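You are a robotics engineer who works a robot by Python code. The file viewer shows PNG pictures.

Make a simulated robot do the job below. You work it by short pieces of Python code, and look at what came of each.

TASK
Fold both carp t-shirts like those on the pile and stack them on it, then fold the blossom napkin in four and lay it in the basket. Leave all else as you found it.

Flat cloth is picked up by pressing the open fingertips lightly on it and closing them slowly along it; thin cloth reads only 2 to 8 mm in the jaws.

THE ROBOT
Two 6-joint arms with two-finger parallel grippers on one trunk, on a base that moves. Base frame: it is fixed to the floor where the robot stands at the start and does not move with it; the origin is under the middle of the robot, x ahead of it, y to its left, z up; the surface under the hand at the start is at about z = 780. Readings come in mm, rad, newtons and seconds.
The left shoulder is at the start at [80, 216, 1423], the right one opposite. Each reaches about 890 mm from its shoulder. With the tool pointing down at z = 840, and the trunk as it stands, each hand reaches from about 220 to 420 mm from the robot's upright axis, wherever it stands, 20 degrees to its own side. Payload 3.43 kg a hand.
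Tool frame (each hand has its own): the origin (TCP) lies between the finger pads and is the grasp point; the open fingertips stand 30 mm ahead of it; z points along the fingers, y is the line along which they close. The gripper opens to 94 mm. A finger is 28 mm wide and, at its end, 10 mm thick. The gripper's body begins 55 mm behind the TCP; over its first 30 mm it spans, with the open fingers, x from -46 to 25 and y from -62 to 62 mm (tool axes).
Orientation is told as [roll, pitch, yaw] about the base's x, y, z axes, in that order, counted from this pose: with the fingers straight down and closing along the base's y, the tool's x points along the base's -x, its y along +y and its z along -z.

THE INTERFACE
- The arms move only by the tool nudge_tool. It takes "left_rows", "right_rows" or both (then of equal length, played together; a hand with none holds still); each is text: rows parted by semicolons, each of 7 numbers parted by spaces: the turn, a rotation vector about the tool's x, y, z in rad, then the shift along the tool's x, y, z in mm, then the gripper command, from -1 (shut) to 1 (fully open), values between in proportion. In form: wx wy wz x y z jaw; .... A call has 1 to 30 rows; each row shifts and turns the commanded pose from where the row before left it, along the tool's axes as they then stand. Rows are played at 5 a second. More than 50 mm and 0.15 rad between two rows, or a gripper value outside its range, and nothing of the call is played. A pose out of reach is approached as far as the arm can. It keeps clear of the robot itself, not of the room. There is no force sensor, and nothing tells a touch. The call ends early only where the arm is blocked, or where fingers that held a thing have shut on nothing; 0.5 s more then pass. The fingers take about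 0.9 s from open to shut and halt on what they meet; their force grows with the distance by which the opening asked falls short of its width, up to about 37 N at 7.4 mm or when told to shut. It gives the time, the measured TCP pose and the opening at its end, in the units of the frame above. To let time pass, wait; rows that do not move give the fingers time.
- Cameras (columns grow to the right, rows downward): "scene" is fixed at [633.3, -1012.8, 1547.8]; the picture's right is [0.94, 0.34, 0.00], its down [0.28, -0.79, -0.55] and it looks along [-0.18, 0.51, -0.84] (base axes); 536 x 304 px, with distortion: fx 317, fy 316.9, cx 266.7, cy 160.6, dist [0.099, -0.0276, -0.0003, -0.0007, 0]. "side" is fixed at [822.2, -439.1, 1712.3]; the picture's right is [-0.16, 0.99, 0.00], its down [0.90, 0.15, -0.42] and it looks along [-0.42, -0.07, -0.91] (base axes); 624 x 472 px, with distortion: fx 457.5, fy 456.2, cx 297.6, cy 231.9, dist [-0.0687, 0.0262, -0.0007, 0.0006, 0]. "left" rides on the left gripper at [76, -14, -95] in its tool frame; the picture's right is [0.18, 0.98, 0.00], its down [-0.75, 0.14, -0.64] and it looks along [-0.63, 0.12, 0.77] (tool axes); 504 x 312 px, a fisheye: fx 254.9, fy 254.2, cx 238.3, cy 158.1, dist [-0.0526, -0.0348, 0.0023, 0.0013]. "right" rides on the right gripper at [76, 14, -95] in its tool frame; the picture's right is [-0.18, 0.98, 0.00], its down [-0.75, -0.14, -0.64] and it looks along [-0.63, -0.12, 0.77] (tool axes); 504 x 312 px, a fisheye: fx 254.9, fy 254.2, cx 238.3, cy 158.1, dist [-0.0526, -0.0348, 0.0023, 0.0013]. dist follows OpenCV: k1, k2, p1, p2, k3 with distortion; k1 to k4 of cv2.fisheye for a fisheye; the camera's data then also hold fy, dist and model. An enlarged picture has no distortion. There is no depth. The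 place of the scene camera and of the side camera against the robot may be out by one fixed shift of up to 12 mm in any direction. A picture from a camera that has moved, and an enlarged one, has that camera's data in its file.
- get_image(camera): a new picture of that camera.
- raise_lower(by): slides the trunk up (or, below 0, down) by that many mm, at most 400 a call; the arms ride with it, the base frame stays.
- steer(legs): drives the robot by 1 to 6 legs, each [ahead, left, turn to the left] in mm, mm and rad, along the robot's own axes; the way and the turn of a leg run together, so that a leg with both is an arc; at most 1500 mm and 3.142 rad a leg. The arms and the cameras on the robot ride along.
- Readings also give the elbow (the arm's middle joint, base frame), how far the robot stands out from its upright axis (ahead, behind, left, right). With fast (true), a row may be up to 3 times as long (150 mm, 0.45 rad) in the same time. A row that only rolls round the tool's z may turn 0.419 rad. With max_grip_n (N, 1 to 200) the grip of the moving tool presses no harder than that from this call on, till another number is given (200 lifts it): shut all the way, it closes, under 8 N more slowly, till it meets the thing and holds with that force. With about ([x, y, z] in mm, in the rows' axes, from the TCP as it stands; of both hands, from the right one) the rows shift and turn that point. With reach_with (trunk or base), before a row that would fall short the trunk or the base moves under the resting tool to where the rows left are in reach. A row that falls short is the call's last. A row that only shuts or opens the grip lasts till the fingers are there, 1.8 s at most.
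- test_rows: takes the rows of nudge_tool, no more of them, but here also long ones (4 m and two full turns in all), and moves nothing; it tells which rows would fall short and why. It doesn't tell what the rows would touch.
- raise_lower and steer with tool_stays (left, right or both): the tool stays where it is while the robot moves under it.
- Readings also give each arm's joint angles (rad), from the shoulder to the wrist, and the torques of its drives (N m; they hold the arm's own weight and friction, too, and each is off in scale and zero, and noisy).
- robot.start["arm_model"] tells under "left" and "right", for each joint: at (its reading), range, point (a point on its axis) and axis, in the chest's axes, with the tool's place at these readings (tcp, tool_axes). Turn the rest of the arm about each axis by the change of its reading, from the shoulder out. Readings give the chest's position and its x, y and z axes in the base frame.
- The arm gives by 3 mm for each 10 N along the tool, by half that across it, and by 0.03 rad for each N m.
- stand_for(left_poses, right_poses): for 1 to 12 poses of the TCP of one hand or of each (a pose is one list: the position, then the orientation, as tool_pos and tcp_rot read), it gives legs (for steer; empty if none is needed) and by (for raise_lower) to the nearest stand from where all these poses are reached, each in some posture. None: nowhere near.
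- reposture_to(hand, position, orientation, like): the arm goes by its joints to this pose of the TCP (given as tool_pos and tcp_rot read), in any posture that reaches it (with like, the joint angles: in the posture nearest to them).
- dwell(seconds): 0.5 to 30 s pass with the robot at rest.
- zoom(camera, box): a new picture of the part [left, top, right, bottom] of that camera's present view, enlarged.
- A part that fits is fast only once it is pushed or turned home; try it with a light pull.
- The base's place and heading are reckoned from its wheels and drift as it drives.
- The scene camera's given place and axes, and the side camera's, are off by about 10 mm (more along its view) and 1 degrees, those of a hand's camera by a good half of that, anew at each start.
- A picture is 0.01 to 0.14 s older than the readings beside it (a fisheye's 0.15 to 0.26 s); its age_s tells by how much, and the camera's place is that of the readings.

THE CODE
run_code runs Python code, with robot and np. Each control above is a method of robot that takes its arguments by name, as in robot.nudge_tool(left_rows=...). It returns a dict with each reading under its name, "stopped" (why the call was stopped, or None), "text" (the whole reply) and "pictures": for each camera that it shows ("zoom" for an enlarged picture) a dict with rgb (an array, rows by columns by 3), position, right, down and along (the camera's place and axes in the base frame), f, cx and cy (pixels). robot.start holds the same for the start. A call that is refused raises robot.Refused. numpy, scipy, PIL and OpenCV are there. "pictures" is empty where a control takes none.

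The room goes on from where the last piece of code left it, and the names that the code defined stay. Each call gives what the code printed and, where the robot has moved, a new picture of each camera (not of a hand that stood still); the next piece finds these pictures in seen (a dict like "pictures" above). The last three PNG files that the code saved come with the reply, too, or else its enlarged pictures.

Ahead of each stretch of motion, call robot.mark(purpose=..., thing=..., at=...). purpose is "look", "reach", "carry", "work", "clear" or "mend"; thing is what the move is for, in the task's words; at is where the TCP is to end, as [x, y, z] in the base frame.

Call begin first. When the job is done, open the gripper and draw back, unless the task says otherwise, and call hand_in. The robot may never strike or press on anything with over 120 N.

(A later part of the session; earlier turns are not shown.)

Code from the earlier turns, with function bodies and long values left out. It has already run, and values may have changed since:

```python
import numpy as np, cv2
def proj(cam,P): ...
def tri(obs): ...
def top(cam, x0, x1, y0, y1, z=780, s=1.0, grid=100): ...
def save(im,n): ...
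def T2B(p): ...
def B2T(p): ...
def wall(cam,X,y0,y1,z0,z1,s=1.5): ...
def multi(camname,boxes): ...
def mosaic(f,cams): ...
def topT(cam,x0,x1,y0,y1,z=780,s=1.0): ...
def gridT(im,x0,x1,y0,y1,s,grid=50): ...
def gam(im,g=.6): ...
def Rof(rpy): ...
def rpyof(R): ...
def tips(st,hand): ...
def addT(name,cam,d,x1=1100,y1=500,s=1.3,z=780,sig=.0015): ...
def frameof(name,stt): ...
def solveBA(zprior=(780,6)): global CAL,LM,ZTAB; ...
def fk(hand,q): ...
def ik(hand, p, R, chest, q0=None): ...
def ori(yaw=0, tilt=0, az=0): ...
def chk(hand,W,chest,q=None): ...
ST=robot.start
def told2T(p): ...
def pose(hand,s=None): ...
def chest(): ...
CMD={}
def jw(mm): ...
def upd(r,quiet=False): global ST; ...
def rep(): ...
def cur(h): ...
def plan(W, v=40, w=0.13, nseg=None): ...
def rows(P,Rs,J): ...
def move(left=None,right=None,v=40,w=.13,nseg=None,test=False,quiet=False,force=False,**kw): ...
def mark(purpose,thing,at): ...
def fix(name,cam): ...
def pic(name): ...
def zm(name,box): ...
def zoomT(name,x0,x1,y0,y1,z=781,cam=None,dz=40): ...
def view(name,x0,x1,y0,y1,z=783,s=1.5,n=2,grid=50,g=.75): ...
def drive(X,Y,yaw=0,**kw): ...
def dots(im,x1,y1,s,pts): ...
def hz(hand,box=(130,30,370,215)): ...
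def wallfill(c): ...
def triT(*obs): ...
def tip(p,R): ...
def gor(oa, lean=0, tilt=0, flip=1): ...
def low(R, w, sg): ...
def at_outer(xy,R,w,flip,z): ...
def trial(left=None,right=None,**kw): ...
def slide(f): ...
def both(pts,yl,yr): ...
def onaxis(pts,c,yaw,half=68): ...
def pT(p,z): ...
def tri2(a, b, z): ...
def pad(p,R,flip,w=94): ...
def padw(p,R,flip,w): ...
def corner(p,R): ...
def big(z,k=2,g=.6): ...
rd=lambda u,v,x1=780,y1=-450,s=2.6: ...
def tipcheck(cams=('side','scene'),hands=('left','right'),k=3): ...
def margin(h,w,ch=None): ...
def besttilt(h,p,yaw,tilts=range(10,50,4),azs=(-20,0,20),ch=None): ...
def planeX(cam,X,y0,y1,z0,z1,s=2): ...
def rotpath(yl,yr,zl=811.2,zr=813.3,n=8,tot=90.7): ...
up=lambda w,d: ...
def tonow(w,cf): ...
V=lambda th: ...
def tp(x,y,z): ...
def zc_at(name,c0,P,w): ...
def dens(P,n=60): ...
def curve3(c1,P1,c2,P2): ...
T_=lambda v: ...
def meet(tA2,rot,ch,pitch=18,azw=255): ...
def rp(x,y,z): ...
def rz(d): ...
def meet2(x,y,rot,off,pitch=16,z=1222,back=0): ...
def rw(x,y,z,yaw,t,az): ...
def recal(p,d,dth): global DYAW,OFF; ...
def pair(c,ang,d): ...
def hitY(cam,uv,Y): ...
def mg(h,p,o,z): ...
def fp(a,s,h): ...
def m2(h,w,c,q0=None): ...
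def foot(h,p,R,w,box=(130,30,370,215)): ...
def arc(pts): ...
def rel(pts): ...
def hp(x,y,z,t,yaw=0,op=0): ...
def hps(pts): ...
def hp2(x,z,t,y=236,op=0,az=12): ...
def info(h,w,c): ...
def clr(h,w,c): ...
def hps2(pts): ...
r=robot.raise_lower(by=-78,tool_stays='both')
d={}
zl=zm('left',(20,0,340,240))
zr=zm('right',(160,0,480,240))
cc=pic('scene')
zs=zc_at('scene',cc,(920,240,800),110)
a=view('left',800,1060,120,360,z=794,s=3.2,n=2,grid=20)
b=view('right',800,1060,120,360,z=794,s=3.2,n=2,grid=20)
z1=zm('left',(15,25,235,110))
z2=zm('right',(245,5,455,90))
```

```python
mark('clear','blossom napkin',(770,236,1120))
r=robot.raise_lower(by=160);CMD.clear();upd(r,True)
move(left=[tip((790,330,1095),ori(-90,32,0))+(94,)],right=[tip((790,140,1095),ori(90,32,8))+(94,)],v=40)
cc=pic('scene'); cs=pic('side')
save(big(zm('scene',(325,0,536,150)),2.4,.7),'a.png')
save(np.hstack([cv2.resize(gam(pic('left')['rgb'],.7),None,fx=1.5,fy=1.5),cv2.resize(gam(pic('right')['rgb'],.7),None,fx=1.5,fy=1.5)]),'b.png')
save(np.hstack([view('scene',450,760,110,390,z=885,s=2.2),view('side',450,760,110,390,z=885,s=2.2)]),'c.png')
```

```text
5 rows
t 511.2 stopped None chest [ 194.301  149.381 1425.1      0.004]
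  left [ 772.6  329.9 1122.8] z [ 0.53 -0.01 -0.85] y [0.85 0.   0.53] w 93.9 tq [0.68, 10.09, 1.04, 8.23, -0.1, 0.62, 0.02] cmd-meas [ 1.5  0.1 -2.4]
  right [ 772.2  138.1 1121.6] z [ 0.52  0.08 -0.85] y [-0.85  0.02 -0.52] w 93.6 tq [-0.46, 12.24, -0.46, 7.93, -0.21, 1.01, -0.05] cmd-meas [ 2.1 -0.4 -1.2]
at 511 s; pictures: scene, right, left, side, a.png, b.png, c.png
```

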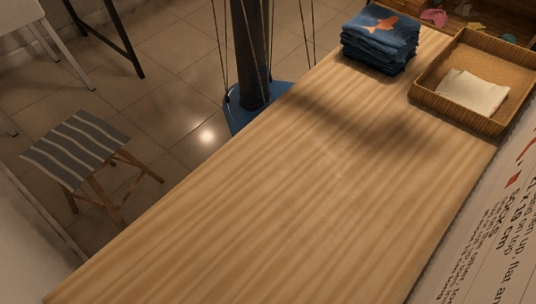

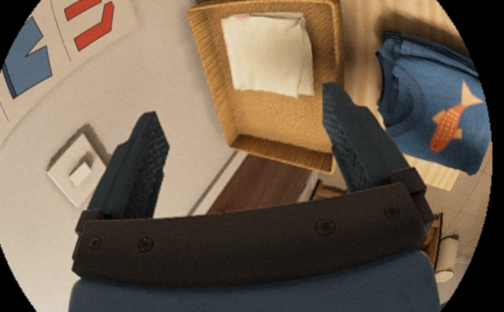

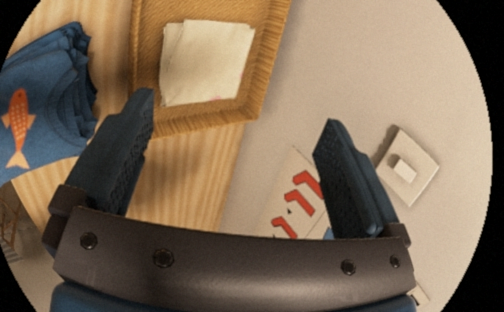

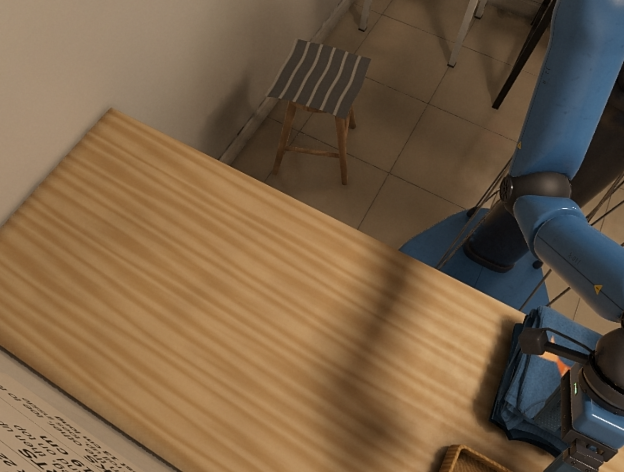

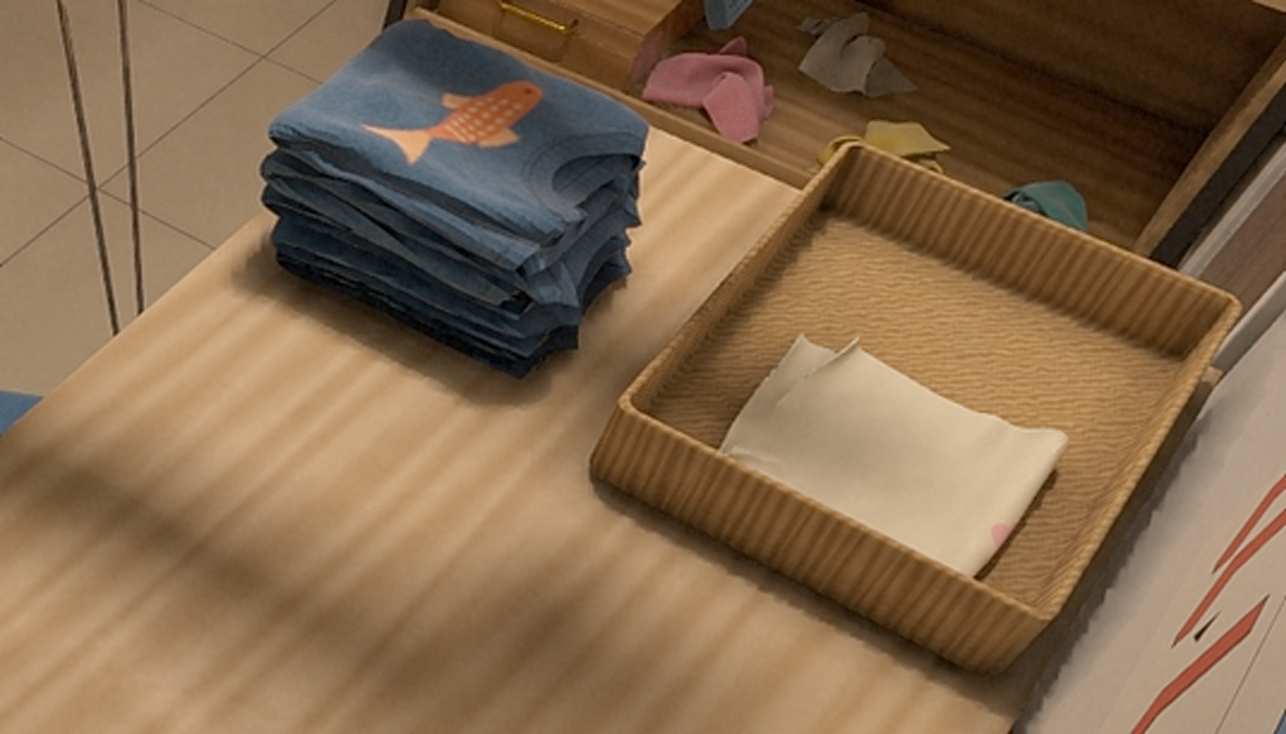

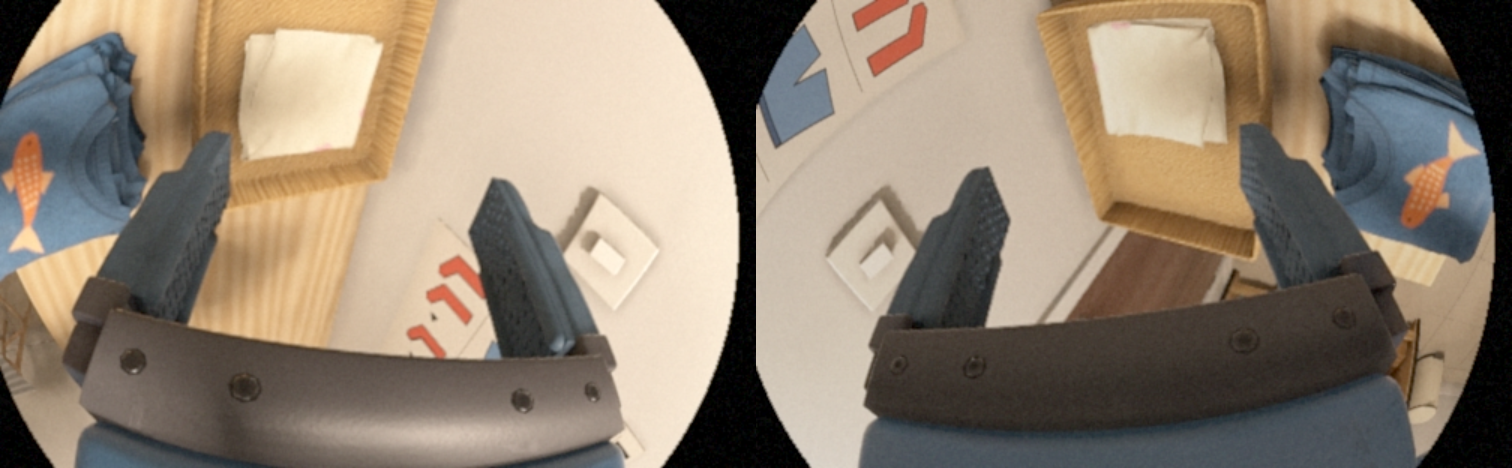

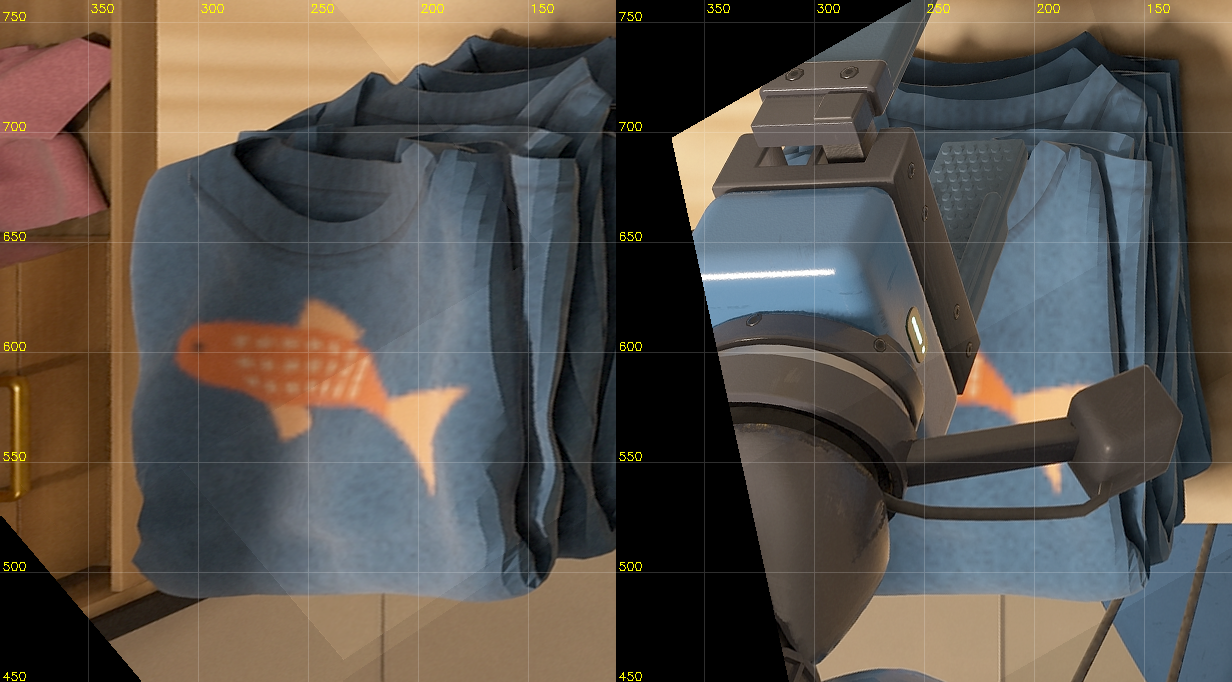

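```python
s0=robot.start['pictures']; a=np.hstack([s0['scene']['rgb'],pic('scene')['rgb']]); b=np.hstack([s0['side']['rgb'],pic('side')['rgb']])
save(cv2.resize(gam(a,.8),None,fx=1.45,fy=1.45,interpolation=cv2.INTER_CUBIC),'a.png'); save(gam(b,.8),'b.png'); rep()
```

```text
t 511.2 stopped None chest [ 194.301  149.381 1425.1      0.004]
  left [ 772.6  329.9 1122.8] z [ 0.53 -0.01 -0.85] y [0.85 0.   0.53] w 93.9 tq [0.68, 10.09, 1.04, 8.23, -0.1, 0.62, 0.02] cmd-meas [ 1.5  0.1 -2.4]
  right [ 772.2  138.1 1121.6] z [ 0.52  0.08 -0.85] y [-0.85  0.02 -0.52] w 93.6 tq [-0.46, 12.24, -0.46, 7.93, -0.21, 1.01, -0.05] cmd-meas [ 2.1 -0.4 -1.2]
at 511 s; pictures: a.png, b.png
```

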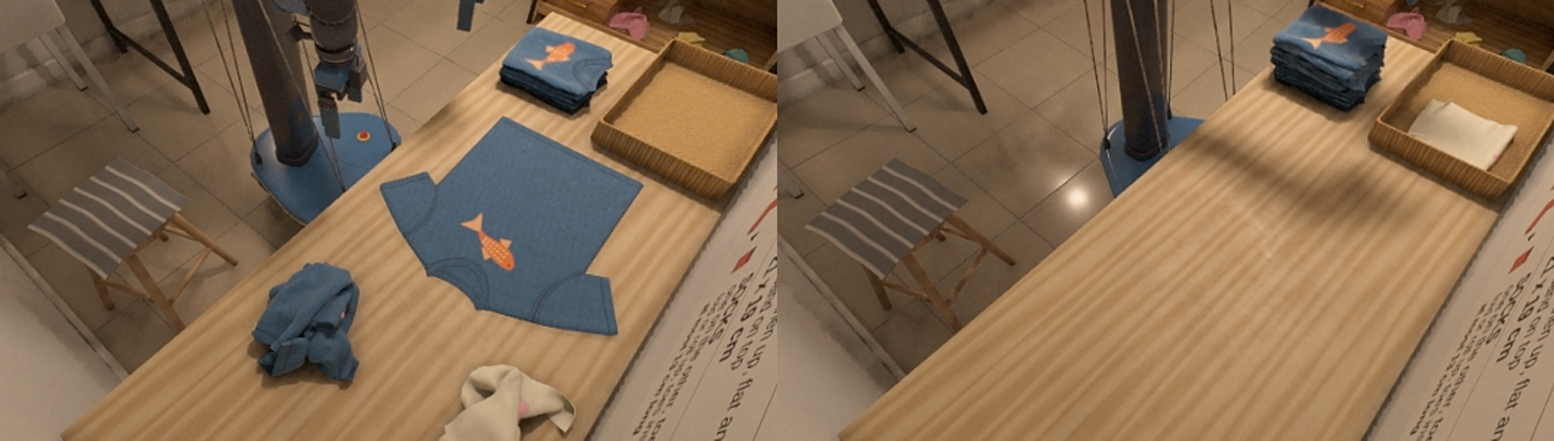

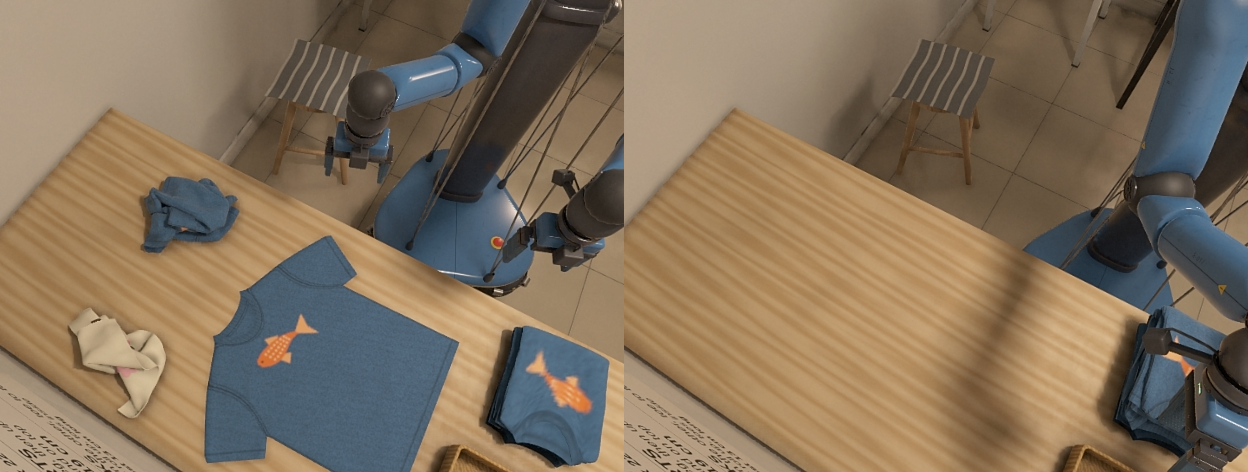

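Request:
hand_in()

```text
Handed in.
```

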